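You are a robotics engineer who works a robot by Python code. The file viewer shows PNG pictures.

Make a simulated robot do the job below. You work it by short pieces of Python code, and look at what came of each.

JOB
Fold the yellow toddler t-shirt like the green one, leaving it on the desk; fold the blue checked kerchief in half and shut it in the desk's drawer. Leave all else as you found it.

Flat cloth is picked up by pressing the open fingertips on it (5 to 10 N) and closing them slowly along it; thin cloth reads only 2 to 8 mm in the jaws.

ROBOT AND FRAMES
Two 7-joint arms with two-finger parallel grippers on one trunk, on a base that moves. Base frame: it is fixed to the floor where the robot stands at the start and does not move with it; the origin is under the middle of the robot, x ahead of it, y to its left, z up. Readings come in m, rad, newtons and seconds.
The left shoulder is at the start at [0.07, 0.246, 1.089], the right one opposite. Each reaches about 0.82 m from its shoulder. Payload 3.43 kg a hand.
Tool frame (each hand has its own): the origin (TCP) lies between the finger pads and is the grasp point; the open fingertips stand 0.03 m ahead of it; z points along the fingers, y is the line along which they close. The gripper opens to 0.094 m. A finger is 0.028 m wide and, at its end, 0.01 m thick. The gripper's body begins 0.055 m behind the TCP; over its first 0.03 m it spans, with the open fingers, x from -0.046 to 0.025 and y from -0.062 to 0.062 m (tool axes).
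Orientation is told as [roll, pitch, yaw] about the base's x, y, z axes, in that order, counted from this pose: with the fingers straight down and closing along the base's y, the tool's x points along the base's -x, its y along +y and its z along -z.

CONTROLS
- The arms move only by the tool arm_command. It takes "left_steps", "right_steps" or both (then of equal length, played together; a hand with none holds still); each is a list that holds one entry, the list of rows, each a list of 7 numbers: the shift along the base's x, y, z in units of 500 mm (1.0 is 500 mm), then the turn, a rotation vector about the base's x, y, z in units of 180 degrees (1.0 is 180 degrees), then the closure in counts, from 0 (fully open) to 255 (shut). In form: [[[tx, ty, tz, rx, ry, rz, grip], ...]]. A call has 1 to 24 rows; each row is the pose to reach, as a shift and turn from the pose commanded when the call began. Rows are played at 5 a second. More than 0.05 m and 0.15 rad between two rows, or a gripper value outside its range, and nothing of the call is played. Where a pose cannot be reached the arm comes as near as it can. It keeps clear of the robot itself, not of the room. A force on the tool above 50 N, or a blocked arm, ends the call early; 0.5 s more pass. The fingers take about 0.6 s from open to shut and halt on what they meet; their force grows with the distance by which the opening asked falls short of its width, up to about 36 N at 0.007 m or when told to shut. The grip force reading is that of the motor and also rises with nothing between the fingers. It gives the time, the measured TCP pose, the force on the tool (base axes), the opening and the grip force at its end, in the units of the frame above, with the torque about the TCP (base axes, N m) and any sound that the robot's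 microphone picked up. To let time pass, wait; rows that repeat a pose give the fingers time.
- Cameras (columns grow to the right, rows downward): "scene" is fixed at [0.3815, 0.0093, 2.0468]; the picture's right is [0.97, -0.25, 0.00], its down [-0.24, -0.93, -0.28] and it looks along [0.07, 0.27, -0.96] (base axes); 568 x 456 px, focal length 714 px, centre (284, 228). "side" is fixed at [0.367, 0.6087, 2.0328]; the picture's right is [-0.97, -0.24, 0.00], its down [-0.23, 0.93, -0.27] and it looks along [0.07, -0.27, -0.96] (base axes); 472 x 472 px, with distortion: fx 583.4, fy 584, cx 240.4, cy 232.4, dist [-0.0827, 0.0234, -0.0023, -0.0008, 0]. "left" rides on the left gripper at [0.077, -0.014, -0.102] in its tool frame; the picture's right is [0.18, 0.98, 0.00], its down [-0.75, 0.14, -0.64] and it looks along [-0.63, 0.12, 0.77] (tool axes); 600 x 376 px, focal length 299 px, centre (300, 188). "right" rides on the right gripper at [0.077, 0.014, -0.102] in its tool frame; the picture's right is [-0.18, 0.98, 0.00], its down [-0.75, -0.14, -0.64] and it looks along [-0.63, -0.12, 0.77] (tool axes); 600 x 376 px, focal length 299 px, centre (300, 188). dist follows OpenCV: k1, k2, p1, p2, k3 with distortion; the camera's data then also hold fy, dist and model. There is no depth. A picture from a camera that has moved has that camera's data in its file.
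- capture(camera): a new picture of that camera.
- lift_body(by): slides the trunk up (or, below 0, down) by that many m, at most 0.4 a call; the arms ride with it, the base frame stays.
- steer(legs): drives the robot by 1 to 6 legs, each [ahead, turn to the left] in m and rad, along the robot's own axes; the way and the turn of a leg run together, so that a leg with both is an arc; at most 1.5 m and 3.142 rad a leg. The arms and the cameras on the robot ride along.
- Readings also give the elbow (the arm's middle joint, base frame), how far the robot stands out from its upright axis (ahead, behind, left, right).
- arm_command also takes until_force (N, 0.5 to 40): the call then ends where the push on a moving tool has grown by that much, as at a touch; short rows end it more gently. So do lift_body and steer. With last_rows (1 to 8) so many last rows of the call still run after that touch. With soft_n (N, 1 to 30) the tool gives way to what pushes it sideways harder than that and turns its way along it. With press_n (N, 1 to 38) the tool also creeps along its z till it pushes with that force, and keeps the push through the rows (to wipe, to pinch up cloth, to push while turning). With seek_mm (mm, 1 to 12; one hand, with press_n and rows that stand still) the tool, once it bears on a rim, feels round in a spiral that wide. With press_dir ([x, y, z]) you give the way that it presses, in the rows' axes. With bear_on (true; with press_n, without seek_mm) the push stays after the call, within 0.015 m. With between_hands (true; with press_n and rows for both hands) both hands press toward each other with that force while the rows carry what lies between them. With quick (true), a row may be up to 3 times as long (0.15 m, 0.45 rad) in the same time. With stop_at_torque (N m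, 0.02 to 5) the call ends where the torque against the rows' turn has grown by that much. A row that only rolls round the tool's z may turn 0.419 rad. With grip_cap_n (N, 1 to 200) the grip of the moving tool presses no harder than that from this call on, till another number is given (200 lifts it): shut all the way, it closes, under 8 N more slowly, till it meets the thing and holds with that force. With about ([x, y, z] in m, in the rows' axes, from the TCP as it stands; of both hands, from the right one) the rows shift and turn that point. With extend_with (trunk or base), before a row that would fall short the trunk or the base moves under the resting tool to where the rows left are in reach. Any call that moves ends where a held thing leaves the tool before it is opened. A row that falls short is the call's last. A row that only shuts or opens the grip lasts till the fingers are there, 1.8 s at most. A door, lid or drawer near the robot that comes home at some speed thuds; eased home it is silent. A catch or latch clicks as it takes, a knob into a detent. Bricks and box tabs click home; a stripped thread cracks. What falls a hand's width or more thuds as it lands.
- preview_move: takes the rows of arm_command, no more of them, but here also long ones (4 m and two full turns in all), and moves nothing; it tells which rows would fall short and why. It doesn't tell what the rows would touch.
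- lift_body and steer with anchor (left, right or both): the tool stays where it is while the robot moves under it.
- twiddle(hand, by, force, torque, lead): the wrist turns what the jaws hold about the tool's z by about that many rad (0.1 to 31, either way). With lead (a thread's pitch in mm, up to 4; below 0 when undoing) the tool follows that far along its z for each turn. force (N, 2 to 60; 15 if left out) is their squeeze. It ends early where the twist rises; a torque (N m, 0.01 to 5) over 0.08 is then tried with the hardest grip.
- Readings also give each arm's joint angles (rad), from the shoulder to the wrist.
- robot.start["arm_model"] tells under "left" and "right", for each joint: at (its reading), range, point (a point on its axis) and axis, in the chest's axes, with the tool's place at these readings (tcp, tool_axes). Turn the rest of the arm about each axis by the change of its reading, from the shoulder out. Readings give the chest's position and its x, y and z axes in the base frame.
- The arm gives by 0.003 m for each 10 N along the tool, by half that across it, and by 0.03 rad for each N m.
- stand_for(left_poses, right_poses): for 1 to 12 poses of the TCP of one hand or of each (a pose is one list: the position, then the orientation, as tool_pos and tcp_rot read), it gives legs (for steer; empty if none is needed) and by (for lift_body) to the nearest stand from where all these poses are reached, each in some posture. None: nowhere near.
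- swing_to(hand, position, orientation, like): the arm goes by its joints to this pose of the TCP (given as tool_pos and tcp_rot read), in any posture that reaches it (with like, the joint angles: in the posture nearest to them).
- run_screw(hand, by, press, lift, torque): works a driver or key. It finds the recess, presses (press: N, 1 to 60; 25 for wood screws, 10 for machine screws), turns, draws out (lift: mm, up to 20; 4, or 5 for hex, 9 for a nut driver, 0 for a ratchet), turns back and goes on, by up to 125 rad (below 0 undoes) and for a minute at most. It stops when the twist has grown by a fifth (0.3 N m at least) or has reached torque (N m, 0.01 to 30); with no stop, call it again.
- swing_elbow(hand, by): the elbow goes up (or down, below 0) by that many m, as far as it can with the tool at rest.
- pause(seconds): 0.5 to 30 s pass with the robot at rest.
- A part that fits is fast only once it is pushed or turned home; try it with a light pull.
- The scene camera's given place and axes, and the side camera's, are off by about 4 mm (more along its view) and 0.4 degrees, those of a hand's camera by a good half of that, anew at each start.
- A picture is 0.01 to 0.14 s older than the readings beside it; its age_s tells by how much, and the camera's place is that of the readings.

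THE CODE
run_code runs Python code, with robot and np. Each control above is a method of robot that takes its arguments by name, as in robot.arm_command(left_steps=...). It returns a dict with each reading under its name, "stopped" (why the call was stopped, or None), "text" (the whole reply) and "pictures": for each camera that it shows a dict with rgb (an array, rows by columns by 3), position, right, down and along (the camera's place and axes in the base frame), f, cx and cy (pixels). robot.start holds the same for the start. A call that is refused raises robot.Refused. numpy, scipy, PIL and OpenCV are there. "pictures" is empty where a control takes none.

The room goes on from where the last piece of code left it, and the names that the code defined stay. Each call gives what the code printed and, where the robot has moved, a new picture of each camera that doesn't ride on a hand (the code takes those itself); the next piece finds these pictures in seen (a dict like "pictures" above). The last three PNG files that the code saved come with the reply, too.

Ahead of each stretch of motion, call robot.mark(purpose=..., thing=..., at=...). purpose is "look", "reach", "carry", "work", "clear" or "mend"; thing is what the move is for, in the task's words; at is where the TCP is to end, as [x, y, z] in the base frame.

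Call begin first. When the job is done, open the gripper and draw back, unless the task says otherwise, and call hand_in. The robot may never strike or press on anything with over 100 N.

Request:
begin()

```text
The code runs in /workdir/runs/start0.
time: 0.0
left_tool_pos: [0.3212, 0.2772, 0.9743]
left_tcp_rot: [0.002, -0.002, 0.0]
left_ft_force: [0.0, 0.0, 0.0]
left_moment: [0.0, 0.0, 0.0]
left_gripper_width: 0.094
left_finger_force: 0.0
left_joint angles: [2.669, 1.491, 0.756, 2.475, -0.6, -2.08, 1.672]
left_elbow: [0.109, 0.533, 1.118]
right_tool_pos: [0.2922, -0.0289, 0.9368]
right_tcp_rot: [0.0, 0.0, 0.0]
right_ft_force: [0.0, 0.0, 0.0]
right_moment: [0.0, 0.0, 0.0]
right_gripper_width: 0.094
right_finger_force: 0.1
right_joint angles: [2.189, 0.443, 1.237, 2.295, 1.578, 1.41, -1.866]
right_elbow: [0.299, -0.345, 1.24]
trunk travel left (down, up): [-0.669, 0.171]
robot x, y, heading: [0.0009, 0.0024, -0.002]
stands out: [0.38, 0.27, 0.6, 0.41]
chest position: [0.0001, 0.0001, 1.0892]
chest axes: [[1.0, 0.0, -0.0001], [0.0, 1.0, -0.0001], [0.0001, 0.0001, 1.0]]
at 0 s; pictures: scene, side
```

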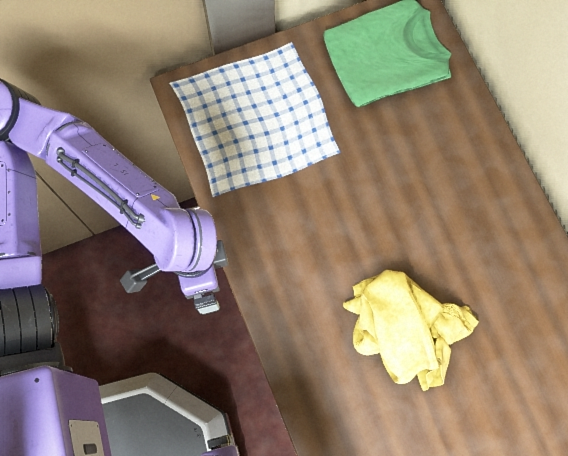

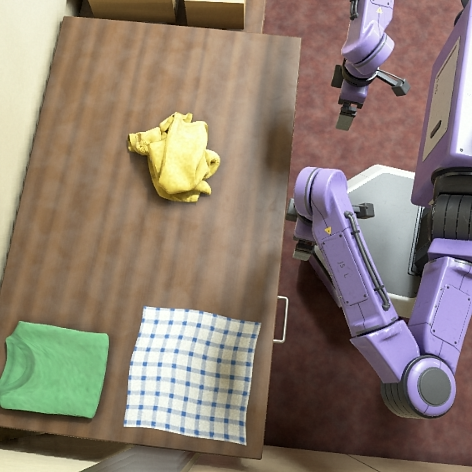

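```python
import numpy as np, cv2, json
from PIL import Image
s=robot.start
print(s.keys())
for k,v in s['pictures'].items():
    print(k,{a:(b if a!='rgb' else b.shape) for a,b in v.items()})
print(s['arm_model'])
print([m for m in dir(robot) if not m.startswith('_')])
def save(p,name,sc=2):
    im=Image.fromarray(np.asarray(p['rgb'] if isinstance(p,dict) else p).astype(np.uint8))
    im=im.resize((int(im.width*sc),int(im.height*sc)),Image.LANCZOS); im.save(name)
L0=robot.capture(camera='left'); R0=robot.capture(camera='right')
print(L0['text'])
save(L0['pictures']['left'],'l.png',1.5);save(R0['pictures']['right'],'r.png',1.5)
save(s['pictures']['side'],'side.png',2.5)
```

```text
dict_keys(['stopped', 'text', 'time', 'left_tool_pos', 'left_tcp_rot', 'left_ft_force', 'left_moment', 'left_gripper_width', 'left_finger_force', 'left_joint angles', 'left_elbow', 'right_tool_pos', 'right_tcp_rot', 'right_ft_force', 'right_moment', 'right_gripper_width', 'right_finger_force', 'right_joint angles', 'right_elbow', 'trunk travel left (down, up)', 'robot x, y, heading', 'stands out', 'chest position', 'chest axes', 'pictures', 'arm_model'])
scene {'position': array([0.3815, 0.0093, 2.0468]), 'right': array([ 0.9678, -0.2519,  0.    ]), 'down': array([-0.2421, -0.9303, -0.2755]), 'along': array([ 0.0694,  0.2666, -0.9613]), 'f': 713.7, 'cx': 284.0, 'cy': 228.0, 'age_s': 0.031, 'rgb': (456, 568, 3)}
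right {'position': array([ 0.2152, -0.0155,  1.0388]), 'right': array([0.1835, 0.983 , 0.0014]), 'down': array([ 0.7534, -0.1416,  0.6421]), 'along': array([ 0.6314, -0.1168, -0.7666]), 'f': 299.0, 'cx': 300.0, 'cy': 188.0, 'age_s': 0.036, 'rgb': (376, 600, 3)}
left {'position': array([0.2452, 0.2628, 1.0754]), 'right': array([-0.1845,  0.9828,  0.0017]), 'down': array([0.7521, 0.1401, 0.644 ]), 'along': array([ 0.6327,  0.1201, -0.765 ]), 'f': 299.0, 'cx': 300.0, 'cy': 188.0, 'age_s': 0.042, 'rgb': (376, 600, 3)}
side {'position': array([0.367 , 0.6087, 2.0328]), 'right': array([-0.971 , -0.2389,  0.    ]), 'down': array([-0.2298,  0.9339, -0.2738]), 'along': array([ 0.0654, -0.2658, -0.9618]), 'f': 583.4, 'cx': 240.4, 'cy': 232.4, 'fy': 584.0, 'dist': array([-0.0827,  0.0234, -0.0023, -0.0008,  0.    ]), 'model': 'radial', 'age_s': 0.033, 'rgb': (472, 472, 3)}
{'left': {'at': [2.66791, 1.49086, 0.75643, 2.4754, -0.60109, -2.07973, 1.67203], 'range': [[-1.15192, 2.96706], [-0.40143, 2.56563], [-2.56563, 2.56563], [0.03491, 2.51327], [-2.86234, 2.86234], [-2.86234, 2.86234], [-3.00197, 3.00197]], 'point': [[0.0699, 0.1769, 0.0001], [0.0699, 0.2461, 0.0001], [0.0731, 0.3327, 0.0063], [0.1089, 0.5331, 0.0289], [0.1923, 0.4626, 0.049], [0.3206, 0.2767, 0.0753], [0.3208, 0.2768, 0.0203]], 'axis': [[0.0, -1.0, -0.0001], [-0.89, -0.0001, 0.456], [-0.0364, -0.9968, -0.0712], [0.2801, 0.0582, -0.9582], [-0.5642, 0.8175, -0.1153], [-0.8626, 0.0868, 0.4984], [-0.0022, -0.0014, 1.0]], 'slides': [False, False, False, False, False, False, False], 'tcp': [0.3211, 0.277, -0.1147], 'tool_axes': [[-1.0, 0.0, -0.0022], [0.0, 1.0, 0.0014], [0.0022, 0.0014, -1.0]]}, 'right': {'at': [2.18812, 0.44401, 1.23814, 2.29598, 1.57848, 1.40953, -1.86576], 'range': [[-1.15192, 2.96706], [-0.40143, 2.56563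], [-2.56563, 2.56563], [0.03491, 2.51327], [-2.86234, 2.86234], [-2.86234, 2.86234], [-3.00197, 3.00197]], 'point': [[0.0699, -0.1772, 0.0001], [0.0699, -0.2464, 0.0], [0.1338, -0.2837, 0.0455], [0.2985, -0.3455, 0.1505], [0.3145, -0.2394, 0.1219], [0.2919, -0.0293, 0.0377], [0.2919, -0.0292, -0.0173]], 'axis': [[0.0, -1.0, -0.0001], [0.5789, 0.0001, -0.8154], [0.7363, -0.4296, 0.5228], [-0.4328, 0.2948, 0.8519], [-0.0992, 0.9237, -0.37], [-0.8283, 0.2522, -0.5003], [0.0003, 0.0006, -1.0]], 'slides': [False, False, False, False, False, False, False], 'tcp': [0.292, -0.0292, -0.1523], 'tool_axes': [[-1.0, 0.0001, -0.0003], [0.0001, 1.0, 0.0006], [0.0003, 0.0006, -1.0]]}}
['Refused', 'start']
taken
at 0 s; pictures: l.png, r.png, side.png
```

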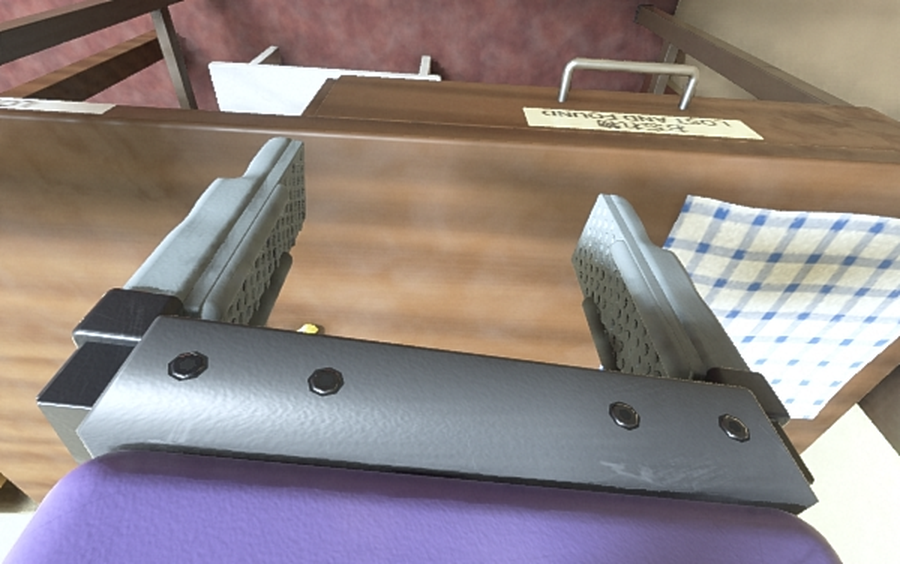

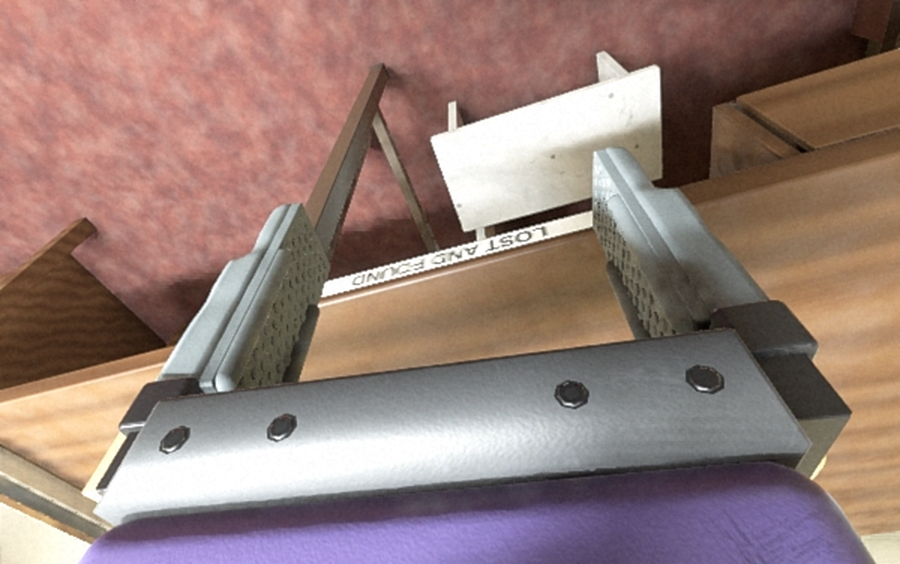

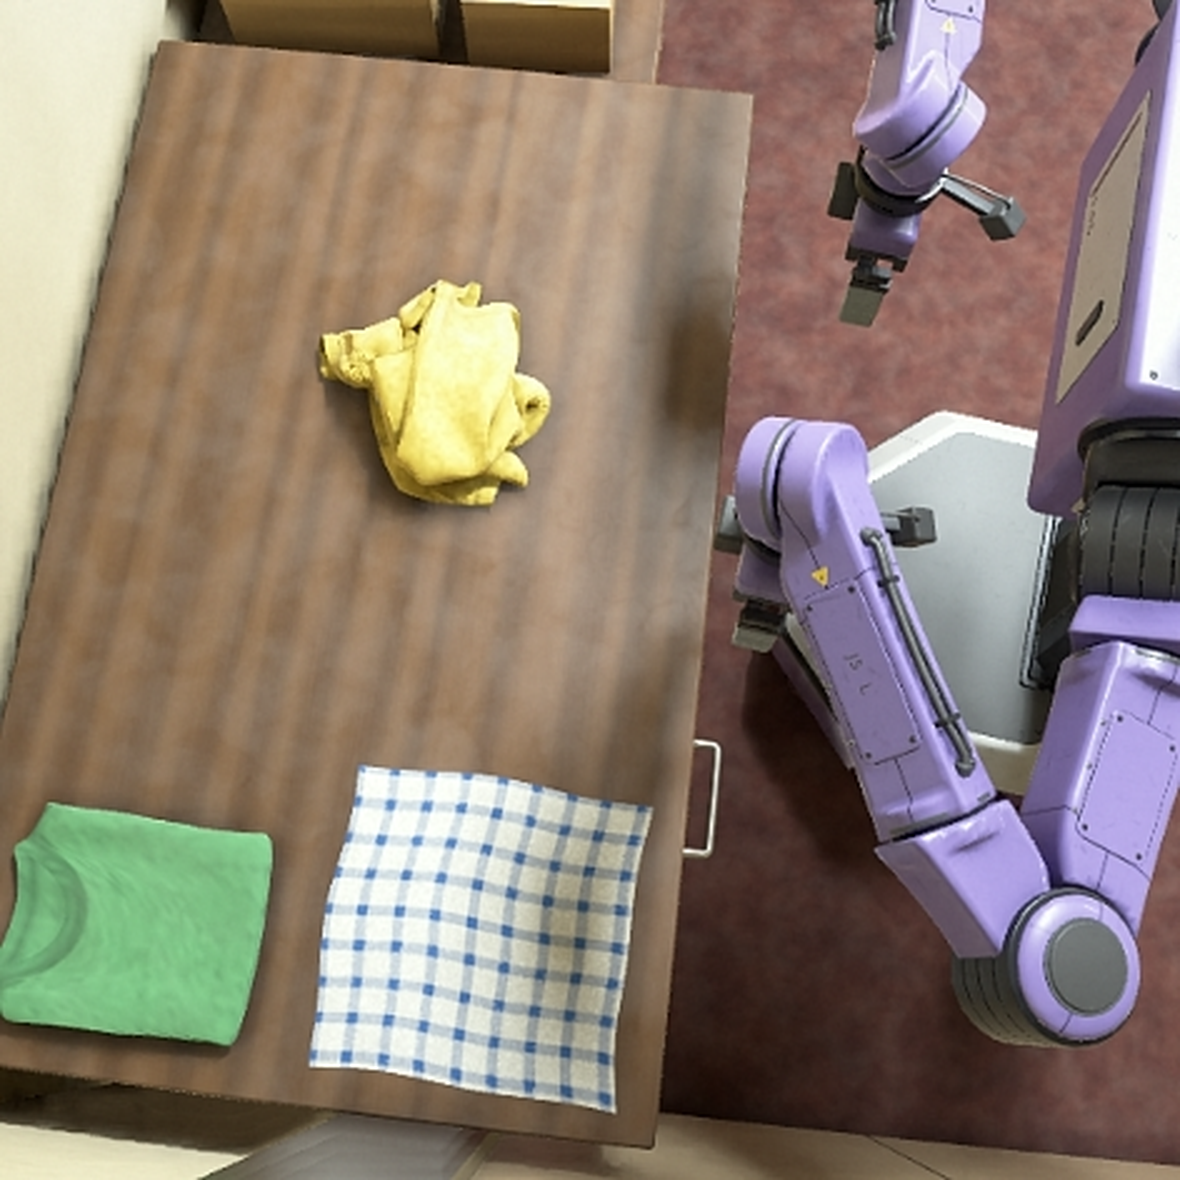

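```python
def proj(p,X):
    X=np.asarray(X,float); d=X-p['position']
    z=d@p['along']; x=(d@p['right'])/z; y=(d@p['down'])/z
    if p.get('dist') is not None:
        k1,k2,p1,p2,k3=p['dist']; r2=x*x+y*y; k=1+k1*r2+k2*r2*r2+k3*r2**3
        x,y=x*k+2*p1*x*y+p2*(r2+2*x*x), y*k+p1*(r2+2*y*y)+2*p2*x*y
    return np.stack([p['f']*x+p['cx'],p.get('fy',p['f'])*y+p['cy']],-1)
def ray(p,uv):
    u,v=uv; x=(u-p['cx'])/p['f']; y=(v-p['cy'])/p.get('fy',p['f'])
    if p.get('dist') is not None:
        x,y=cv2.undistortPoints(np.array([[[x,y]]],float),np.eye(3),np.array(p['dist'],float))[0,0]
    d=p['along']+x*p['right']+y*p['down']; return d/np.linalg.norm(d)
def onz(p,uv,z):
    d=ray(p,uv); return p['position']+d*(z-p['position'][2])/d[2]
def tri(*obs):
    A=np.zeros((3,3));b=np.zeros(3)
    for p,uv in obs:
        d=ray(p,uv);M=np.eye(3)-np.outer(d,d);A+=M;b+=M@p['position']
    X=np.linalg.solve(A,b)
    return X.round(4),[np.round(proj(p,X)-uv,1) for p,uv in obs]
P0=s['pictures']; sc=P0['scene']; sd=P0['side']
for n,a,b in [('k near left',(170.5,83),(245.6,444.4)),('k far left',(291.5,42.5),(124,426)),('k far right',(339.5,152.5),(144,306.8)),('k near right',(213,196),(261.2,322.8)),('desk corner',(150,78),(261.6,458.4))]:
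    print(n,tri((sc,a),(sd,b)))
print('k near right', tri((sc,(213,196)),(sd,(261.2,322.8)),(L0['pictures']['left'],(688/1.5,195/1.5))))
save(sc,'scene.png',2.5)
```

```text
k near left (array([0.3334, 0.6971, 0.7906]), [array([ 0.4, -0.1]), array([0.4, 0.1])])
k far left (array([0.5832, 0.7224, 0.7926]), [array([ 0.4, -0.1]), array([0.4, 0.1])])
k far right (array([0.6121, 0.4756, 0.7887]), [array([ 0.4, -0.1]), array([0.4, 0.1])])
k near right (array([0.3606, 0.4493, 0.7945]), [array([ 0.1, -0. ]), array([0.1, 0.1])])
desk corner (array([0.2965, 0.7156, 0.7942]), [array([ 0., -0.]), array([0.1, 0. ])])
k near right (array([0.3615, 0.4486, 0.8046]), [array([ 0.2, -1.6]), array([-0.1, -1. ]), array([-0.2, -2.1])])
at 0 s; pictures: scene.png
```

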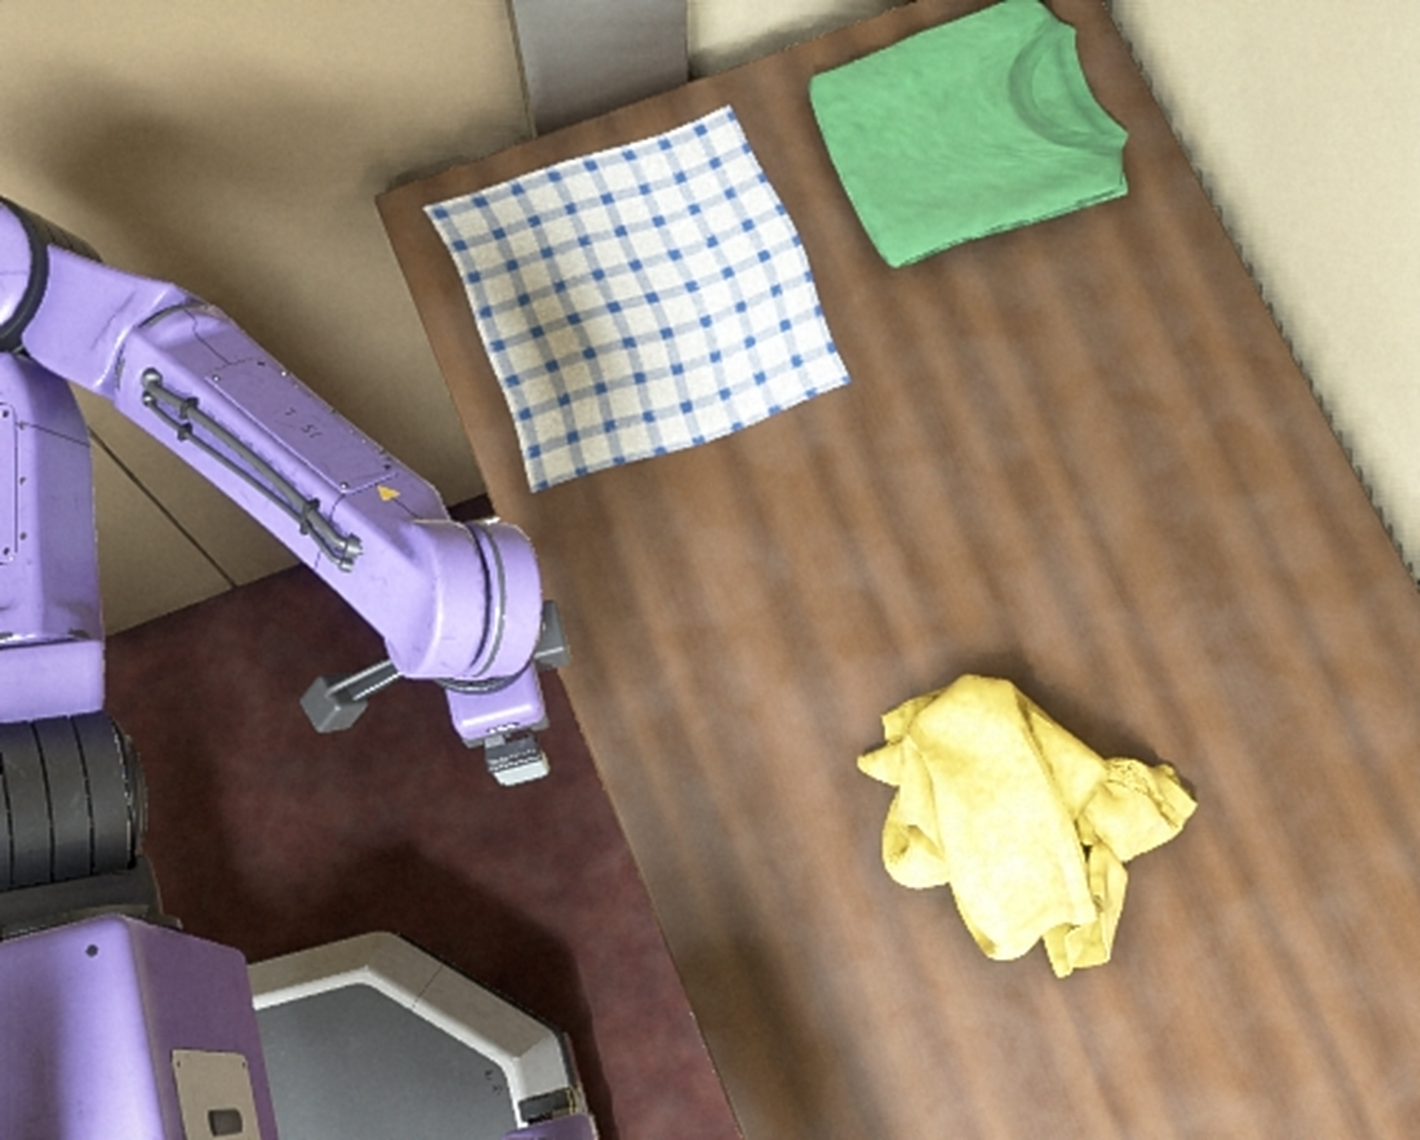

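```python
ZD=0.795
def top(p,x0,x1,y0,y1,z=None,ppm=1000,grid=0.05):
    # picture: up = +x, left = +y
    z=ZD if z is None else z
    H=int((x1-x0)*ppm);W=int((y1-y0)*ppm)
    xs=x1-(np.arange(H)+.5)/ppm; ys=y1-(np.arange(W)+.5)/ppm
    X=np.stack(np.broadcast_arrays(xs[:,None],ys[None,:],z),-1)
    uv=proj(p,X).astype(np.float32)-0.5
    im=cv2.remap(np.ascontiguousarray(p['rgb']).astype(np.uint8),uv[...,0],uv[...,1],cv2.INTER_CUBIC)
    if grid:
        ov=im.copy()
        for x in np.arange(np.ceil(x0/grid-1e-6)*grid,x1,grid):
            r=int((x1-x)*ppm);cv2.line(ov,(0,r),(W,r),(255,255,255),1)
        for y in np.arange(np.ceil(y0/grid-1e-6)*grid,y1,grid):
            c=int((y1-y)*ppm);cv2.line(ov,(c,0),(c,H),(255,255,255),1)
        im=cv2.addWeighted(im,.75,ov,.25,0)
        for x in np.arange(np.ceil(x0/grid-1e-6)*grid,x1,grid):
            r=int((x1-x)*ppm);cv2.putText(im,'%.2f'%x,(2,r-2),0,.42,(0,255,255),1,cv2.LINE_AA)
        for y in np.arange(np.ceil(y0/grid-1e-6)*grid,y1,grid):
            c=int((y1-y)*ppm);cv2.putText(im,'%.2f'%y,(c-16,12),0,.42,(0,255,255),1,cv2.LINE_AA)
    return im
def sv(im,n): Image.fromarray(im).save(n)
sv(top(sd,0.15,1.15,-0.55,0.9,ppm=950),'t_side.png')
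sv(top(sc,0.15,1.15,-0.55,0.9,ppm=950),'t_scene.png')
sv(np.hstack([top(sc,0.62,0.98,0.48,0.8,ppm=2200),top(sd,0.62,0.98,0.48,0.8,ppm=2200)]),'green.png')
```

```text
at 0 s; pictures: t_side.png, t_scene.png, green.png
```

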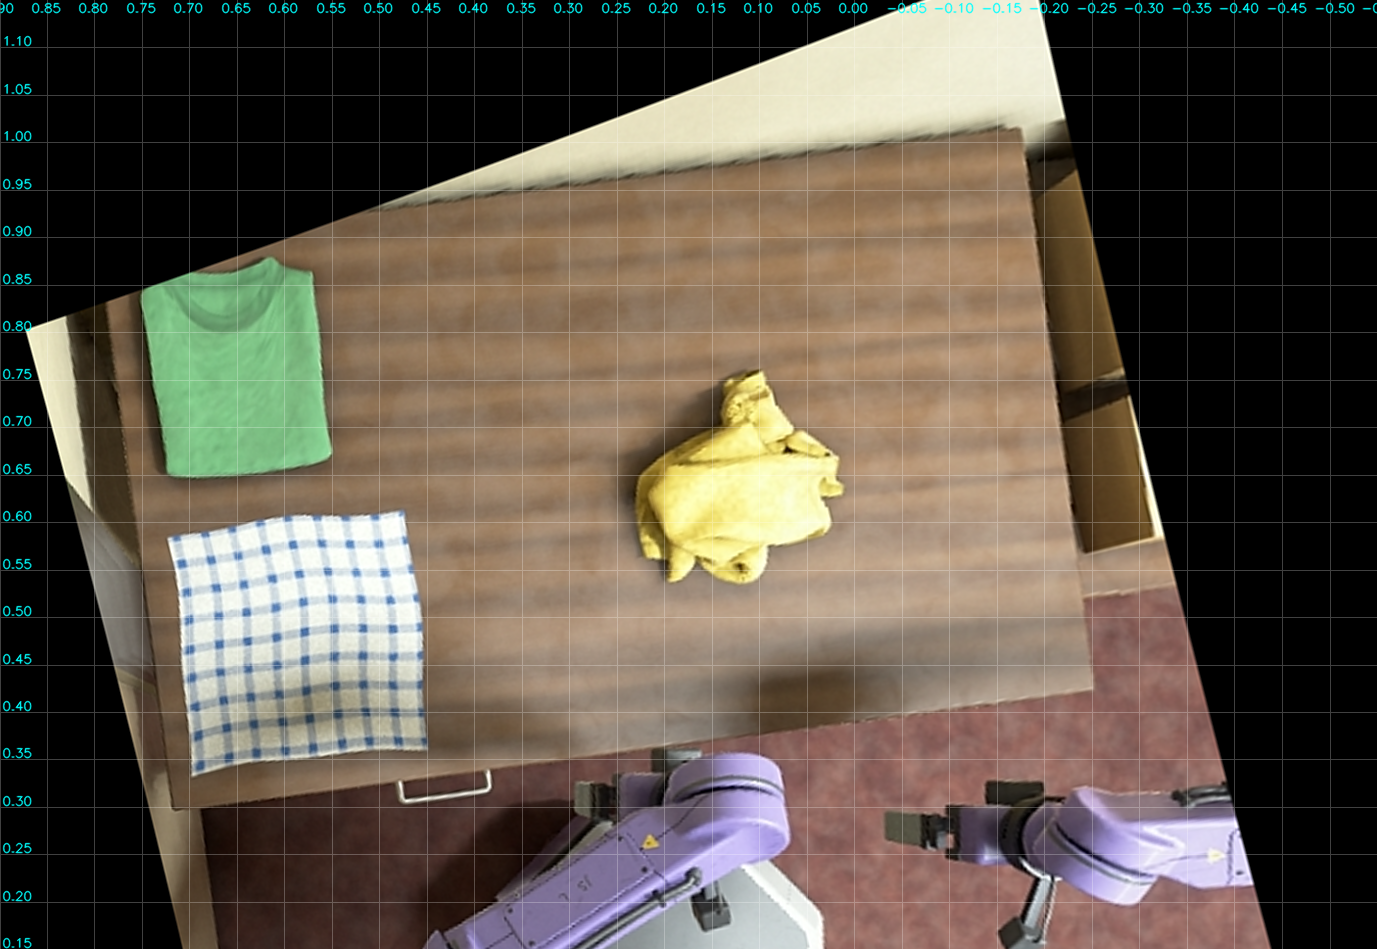

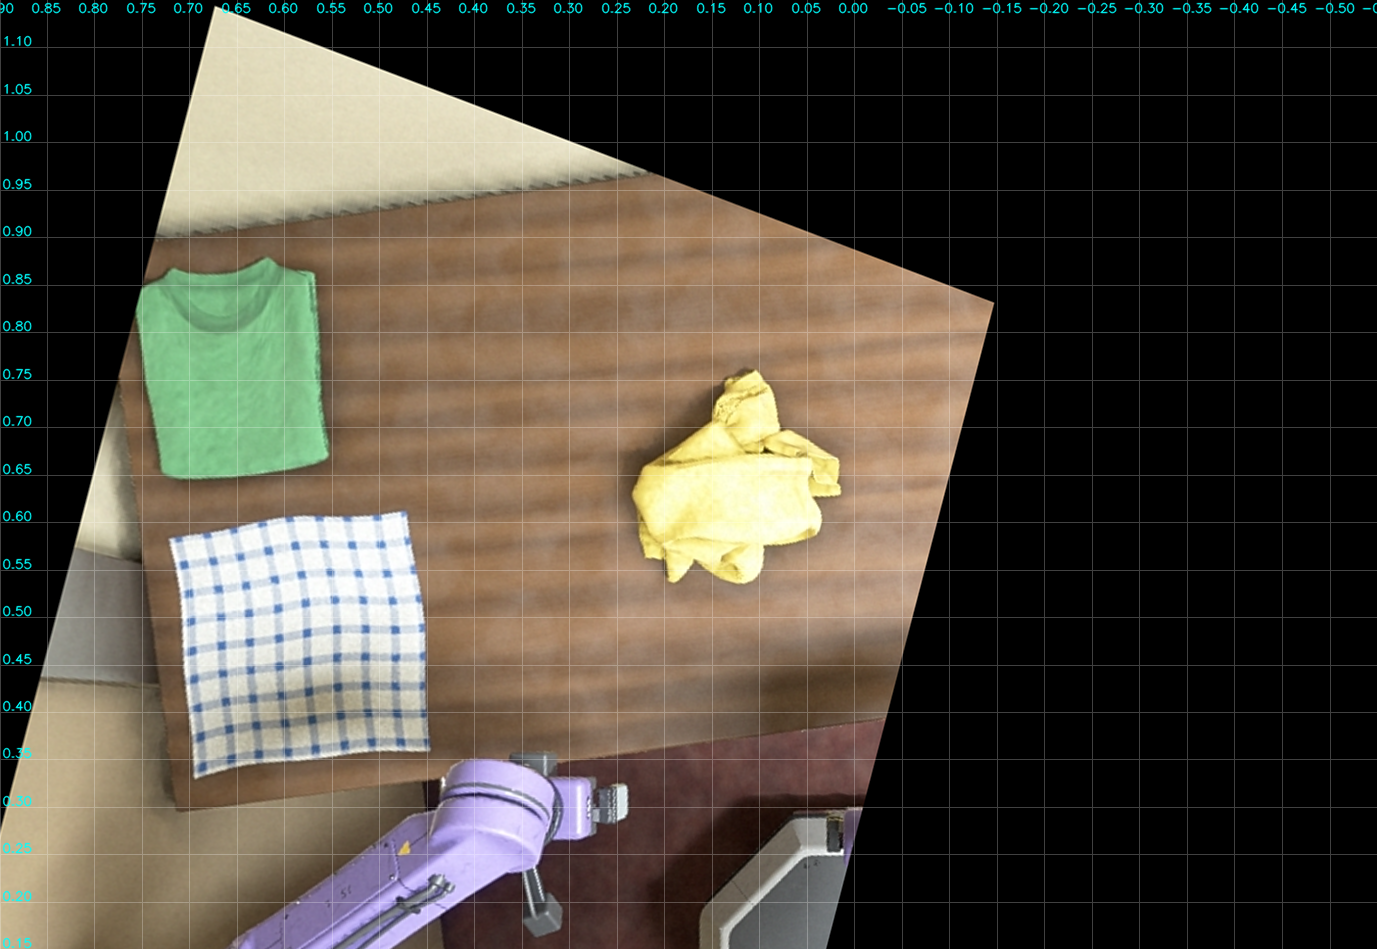

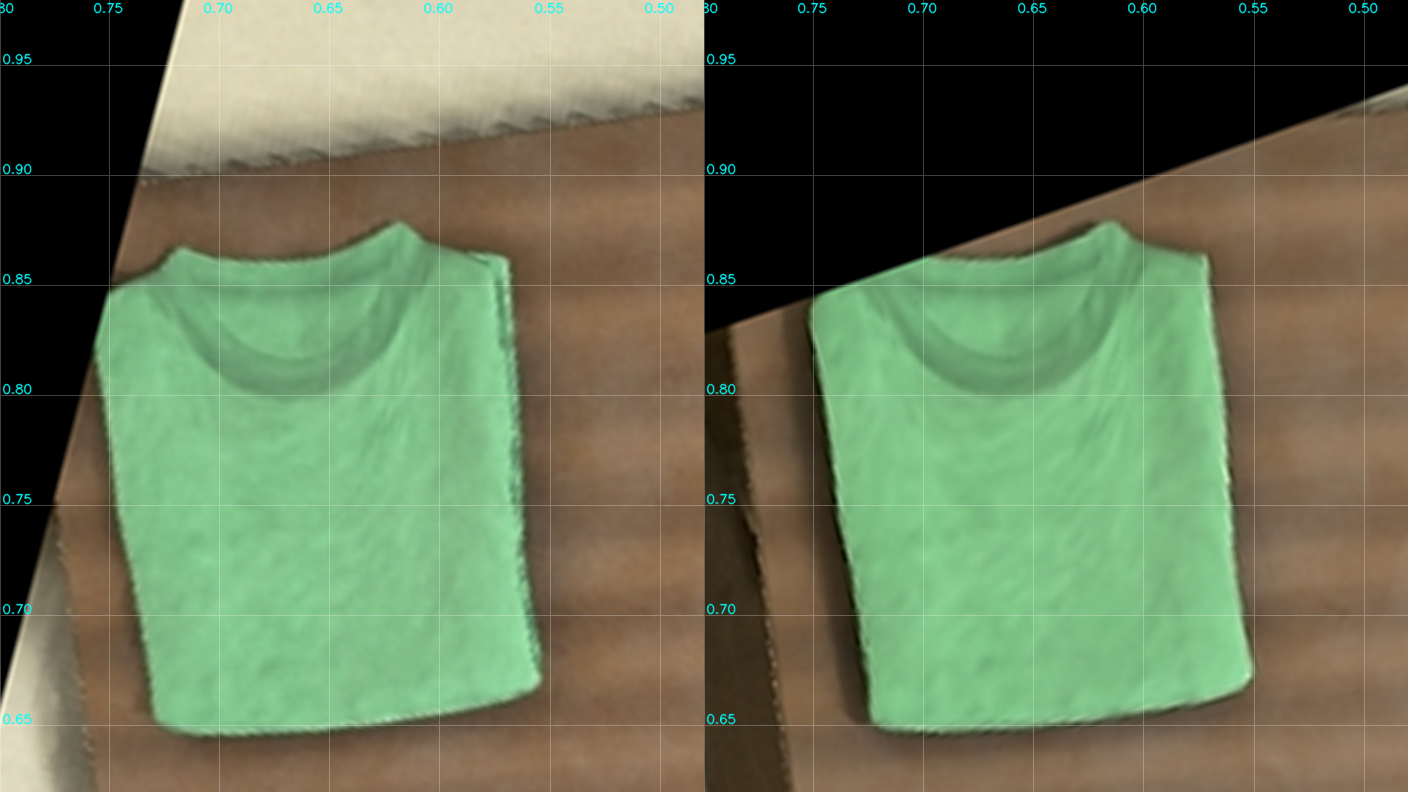

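```python
def avg(cam,n=4):
    ps=[robot.capture(camera=cam)['pictures'][cam] for i in range(n)]
    p=dict(ps[0]); p['rgb']=np.mean([q['rgb'].astype(float) for q in ps],0).round().astype(np.uint8); return p
def enh(im):
    # local contrast, using green & blue channels that do not saturate on yellow
    lab=cv2.cvtColor(im,cv2.COLOR_RGB2LAB)
    lab[...,0]=cv2.createCLAHE(3.0,(4,4)).apply(lab[...,0])
    return cv2.cvtColor(lab,cv2.COLOR_LAB2RGB)
sc=avg('scene');sd=avg('side')
sv(np.hstack([enh(top(sc,0.5,0.8,-0.02,0.27,z=0.82,ppm=2600)),enh(top(sd,0.5,0.8,-0.02,0.27,z=0.82,ppm=2600))]),'y.png')
print(robot.capture(camera='side')['text'])
```

```text
taken
at 0 s; pictures: y.png
```

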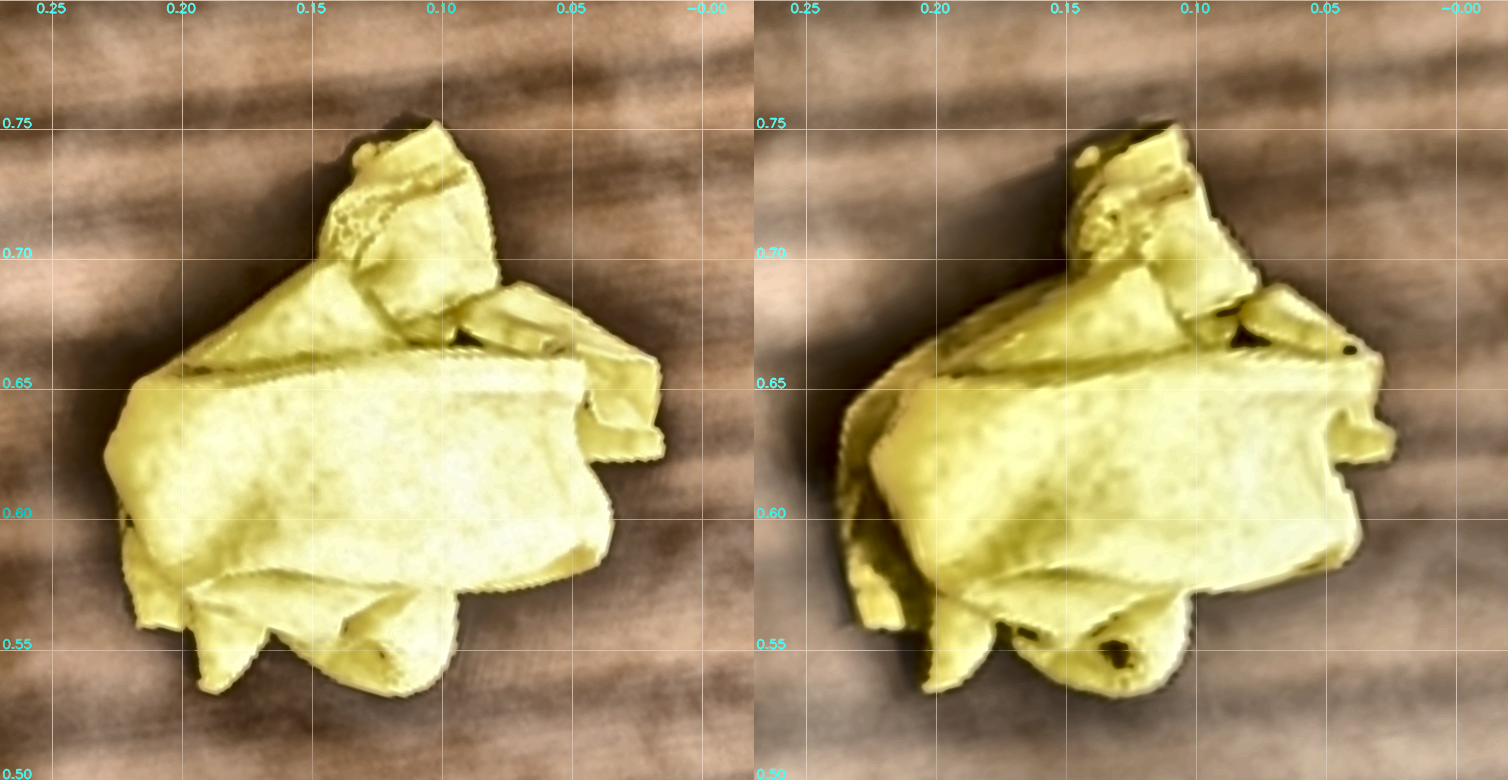

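```python
lc=L0['pictures']['left']; rc=R0['pictures']['right']
def crop(p,u0,v0,u1,v1,k,step=10):
    im=cv2.resize(np.ascontiguousarray(p['rgb'][v0:v1,u0:u1]),None,fx=k,fy=k,interpolation=cv2.INTER_CUBIC)
    for u in range((u0//step+1)*step,u1,step):
        cv2.line(im,(int((u-u0)*k),0),(int((u-u0)*k),8),(0,255,255),1);cv2.putText(im,str(u),(int((u-u0)*k)-12,20),0,.4,(0,255,255),1,cv2.LINE_AA)
    for v in range((v0//step+1)*step,v1,step):
        cv2.line(im,(0,int((v-v0)*k)),(8,int((v-v0)*k)),(0,255,255),1);cv2.putText(im,str(v),(10,int((v-v0)*k)+4),0,.4,(0,255,255),1,cv2.LINE_AA)
    return im
lc=avg('left');rc=avg('right')
sv(crop(lc,0,0,600,150,2.6,20),'a.png')
sv(crop(sd,255,280,305,360,8),'b.png')
sv(crop(rc,180,0,600,220,3.5,20),'c.png')
```

```text
at 0 s; pictures: a.png, b.png, c.png
```

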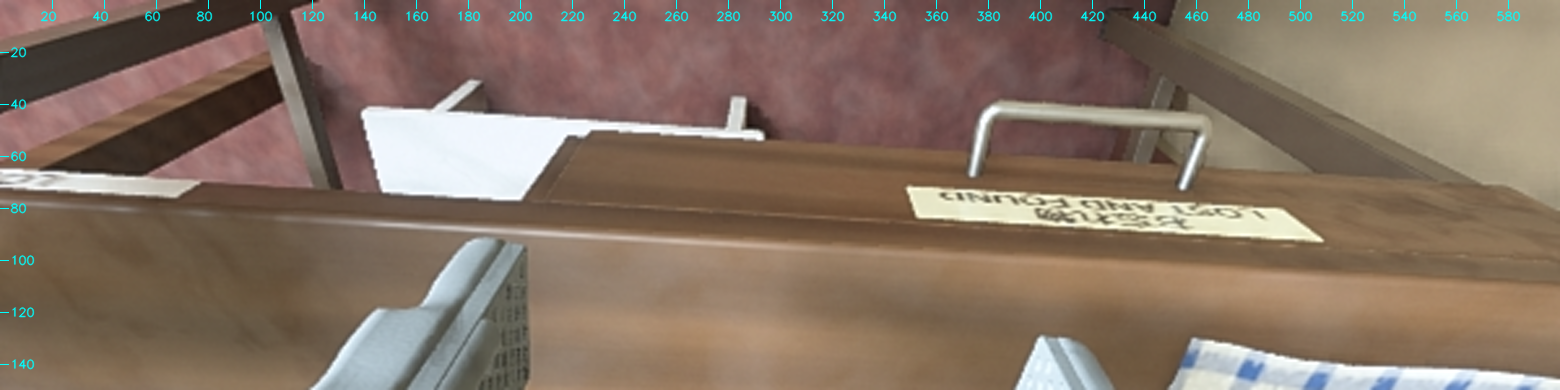

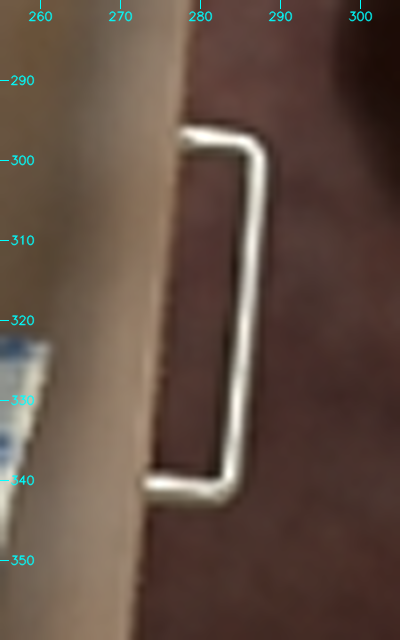

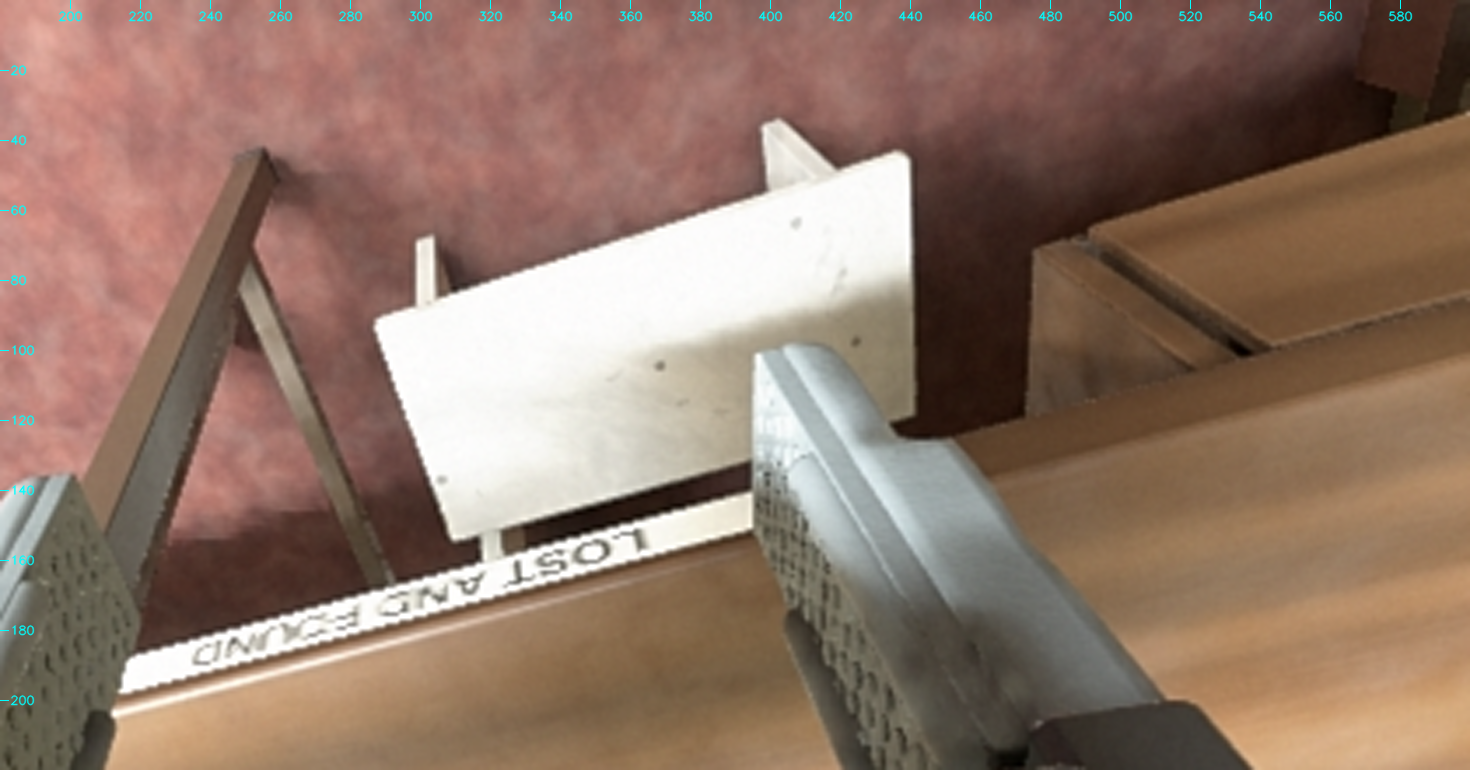

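```python
print('handle R',tri((sd,(287,298.3)),(lc,(382,42))))
print('handle L',tri((sd,(283.6,341)),(lc,(463,47))))
print('stool corner R',tri((rc,(287,92)),(lc,(139,42))))
print('stool corner L',tri((rc,(439,44)),(lc,(294,51))))
print('stool feet',onz(rc,(301,68),0),onz(rc,(401,34),0),onz(lc,(183,31),0),onz(lc,(284,37),0))
print('leg R',onz(rc,(254,43),0),'leg L',onz(lc,(424,10),0))
print('drawer front corner bottom R',tri((rc,(491,66)),(lc,(227,50))), 'top',tri((rc,(541,100)),(lc,(211,78))))
from scipy.spatial.transform import Rotation as Rot
from scipy.optimize import least_squares
AM=s['arm_model']
def fk(h,q):
    m=AM[h]; R=np.eye(3); t=np.zeros(3); pts=[]
    for i in range(7):
        a=np.array(m['axis'][i]);a=a/np.linalg.norm(a);p=np.array(m['point'][i])
        pts.append(R@p+t)
        Ri=Rot.from_rotvec(a*(q[i]-m['at'][i])).as_matrix()
        t=R@(p-Ri@p)+t; R=R@Ri
    return R@np.array(m['tcp'])+t, R@np.array(m['tool_axes']).T, np.array(pts)
R0m=np.diag([-1.,1,-1])
def rpy2R(r): return Rot.from_euler('xyz',r).as_matrix()@R0m
def R2rpy(R): return Rot.from_matrix(R@R0m.T).as_euler('xyz')
print(fk('left',AM['left']['at']))
print(robot.stand_for(left_poses=[[0.8,0.3,0.83,0,0,0],[0.45,0.3,0.83,0,0,0]],right_poses=[[0.8,-0.1,0.83,0,0,0],[0.45,-0.1,0.83,0,0,0]]))
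```

```text
handle R (array([0.3166, 0.3704, 0.7146]), [array([-0.2, -0.1]), array([ 0.3, -0.4])])
handle L (array([0.304 , 0.4656, 0.7095]), [array([-0.8, -0.5]), array([ 1.5, -1.7])])
stool corner R (array([ 0.5305, -0.1099,  0.2328]), [array([-0. , -0.3]), array([-0.1,  0.3])])
stool corner L (array([0.4793, 0.2914, 0.231 ]), [array([ 0.1, -0.7]), array([-0.2,  0.6])])
stool feet [ 0.54951414 -0.07298567  0.        ] [0.50438835 0.25743177 0.        ] [ 0.54719948 -0.06653496  0.        ] [0.50435394 0.25960025 0.        ]
leg R [ 0.4443176  -0.20757642  0.        ] leg L [0.34681665 0.67909842 0.        ]
drawer front corner bottom R (array([0.3742, 0.1913, 0.6652]), [array([ 0.2, -1.2]), array([-0.2,  1.1])]) top (array([0.3753, 0.1924, 0.7619]), [array([ 0.3, -1.6]), array([-0.4,  1.4])])
(array([ 0.3211,  0.277 , -0.1147]), array([[-1.    ,  0.    ,  0.0022],
       [ 0.    ,  1.    ,  0.0014],
       [-0.0022,  0.0014, -1.    ]]), array([[6.990e-02, 1.769e-01, 1.000e-04],
       [6.990e-02, 2.461e-01, 1.000e-04],
       [7.310e-02, 3.327e-01, 6.300e-03],
       [1.089e-01, 5.331e-01, 2.890e-02],
       [1.923e-01, 4.626e-01, 4.900e-02],
       [3.206e-01, 2.767e-01, 7.530e-02],
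       [3.208e-01, 2.768e-01, 2.030e-02]]))
{'stopped': None, 'text': 'legs: None\nby: None', 'legs': None, 'by': None, 'pictures': {}}
at 0 s; pictures: scene, side
```

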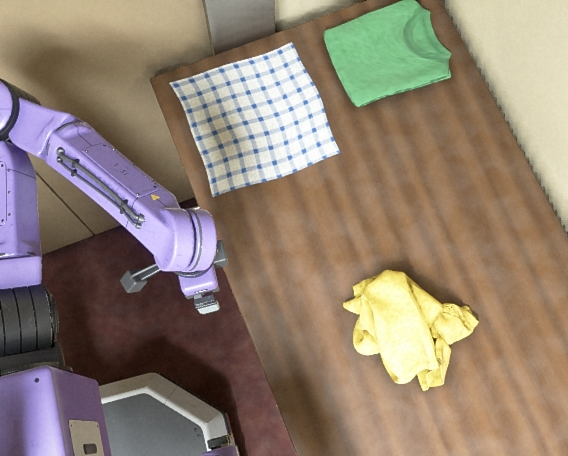

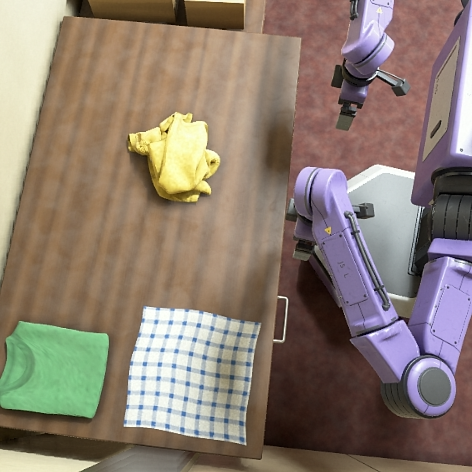

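```python
sv(crop(sc,0,270,300,456,4,20),'a.png')
sv(crop(sd,310,0,472,330,4,20),'b.png')
TH=0.1318
Uv=np.array([np.cos(TH),np.sin(TH),0]);Vv=np.array([-np.sin(TH),np.cos(TH),0]);Zv=np.array([0,0,1.])
def W(u,v,z): return u*Uv+v*Vv+z*Zv
def D(p): p=np.asarray(p,float); return np.array([p@Uv,p@Vv,p[2]])
def ik(h,p,R,q0,n=1,seed=0,wq=0.003):
    m=AM[h];rg=np.array(m['range']);lo=rg[:,0]+0.02;hi=rg[:,1]-0.02;rng=np.random.default_rng(seed);best=None
    for k in range(n):
        qs=np.clip(q0,lo+1e-3,hi-1e-3) if k==0 else rng.uniform(lo,hi)
        def f(q):
            a,b,_=fk(h,q);return np.r_[a-p,0.2*Rot.from_matrix(b@R.T).as_rotvec(),wq*(q-qs)]
        r=least_squares(f,qs,bounds=(lo,hi),max_nfev=60)
        e=np.linalg.norm(r.fun[:6])
        if best is None or e<best[0]-2e-4: best=(e,r.x)
    return best
for h,sg in (('left',1),('right',-1)):
    print(h)
    for x in (0.25,0.3,0.4,0.5,0.6,0.65,0.7):
        print(x,[round(ik(h,np.array([x,sg*y,0.825-1.089]),R0m,np.array(AM[h]['at']))[0],3) for y in (-0.2,-0.1,0,0.1,0.2,0.3,0.4)])
```

```text
left
0.25 [np.float64(0.0), np.float64(0.0), np.float64(0.0), np.float64(0.011), np.float64(0.043), np.float64(0.042), np.float64(0.008)]
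0.3 [np.float64(0.0), np.float64(0.0), np.float64(0.0), np.float64(0.0), np.float64(0.009), np.float64(0.008), np.float64(0.0)]
0.4 [np.float64(0.0), np.float64(0.0), np.float64(0.0), np.float64(0.0), np.float64(0.0), np.float64(0.0), np.float64(0.0)]
0.5 [np.float64(0.017), np.float64(0.0), np.float64(0.0), np.float64(0.0), np.float64(0.0), np.float64(0.0), np.float64(0.0)]
0.6 [np.float64(0.059), np.float64(0.009), np.float64(0.0), np.float64(0.0), np.float64(0.0), np.float64(0.0), np.float64(0.0)]
0.65 [np.float64(0.085), np.float64(0.039), np.float64(0.006), np.float64(0.0), np.float64(0.0), np.float64(0.0), np.float64(0.0)]
0.7 [np.float64(0.113), np.float64(0.071), np.float64(0.039), np.float64(0.018), np.float64(0.007), np.float64(0.007), np.float64(0.019)]
right
0.25 [np.float64(0.0), np.float64(0.0), np.float64(0.0), np.float64(0.011), np.float64(0.043), np.float64(0.042), np.float64(0.008)]
0.3 [np.float64(0.0), np.float64(0.0), np.float64(0.0), np.float64(0.0), np.float64(0.009), np.float64(0.008), np.float64(0.001)]
0.4 [np.float64(0.0), np.float64(0.0), np.float64(0.0), np.float64(0.0), np.float64(0.0), np.float64(0.0), np.float64(0.0)]
0.5 [np.float64(0.017), np.float64(0.0), np.float64(0.0), np.float64(0.0), np.float64(0.0), np.float64(0.0), np.float64(0.013)]
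0.6 [np.float64(0.059), np.float64(0.009), np.float64(0.0), np.float64(0.0), np.float64(0.0), np.float64(0.011), np.float64(0.037)]
0.65 [np.float64(0.085), np.float64(0.039), np.float64(0.011), np.float64(0.004), np.float64(0.012), np.float64(0.029), np.float64(0.052)]
0.7 [np.float64(0.113), np.float64(0.071), np.float64(0.042), np.float64(0.031), np.float64(0.035), np.float64(0.05), np.float64(0.07)]
at 0 s; pictures: a.png, b.png
```

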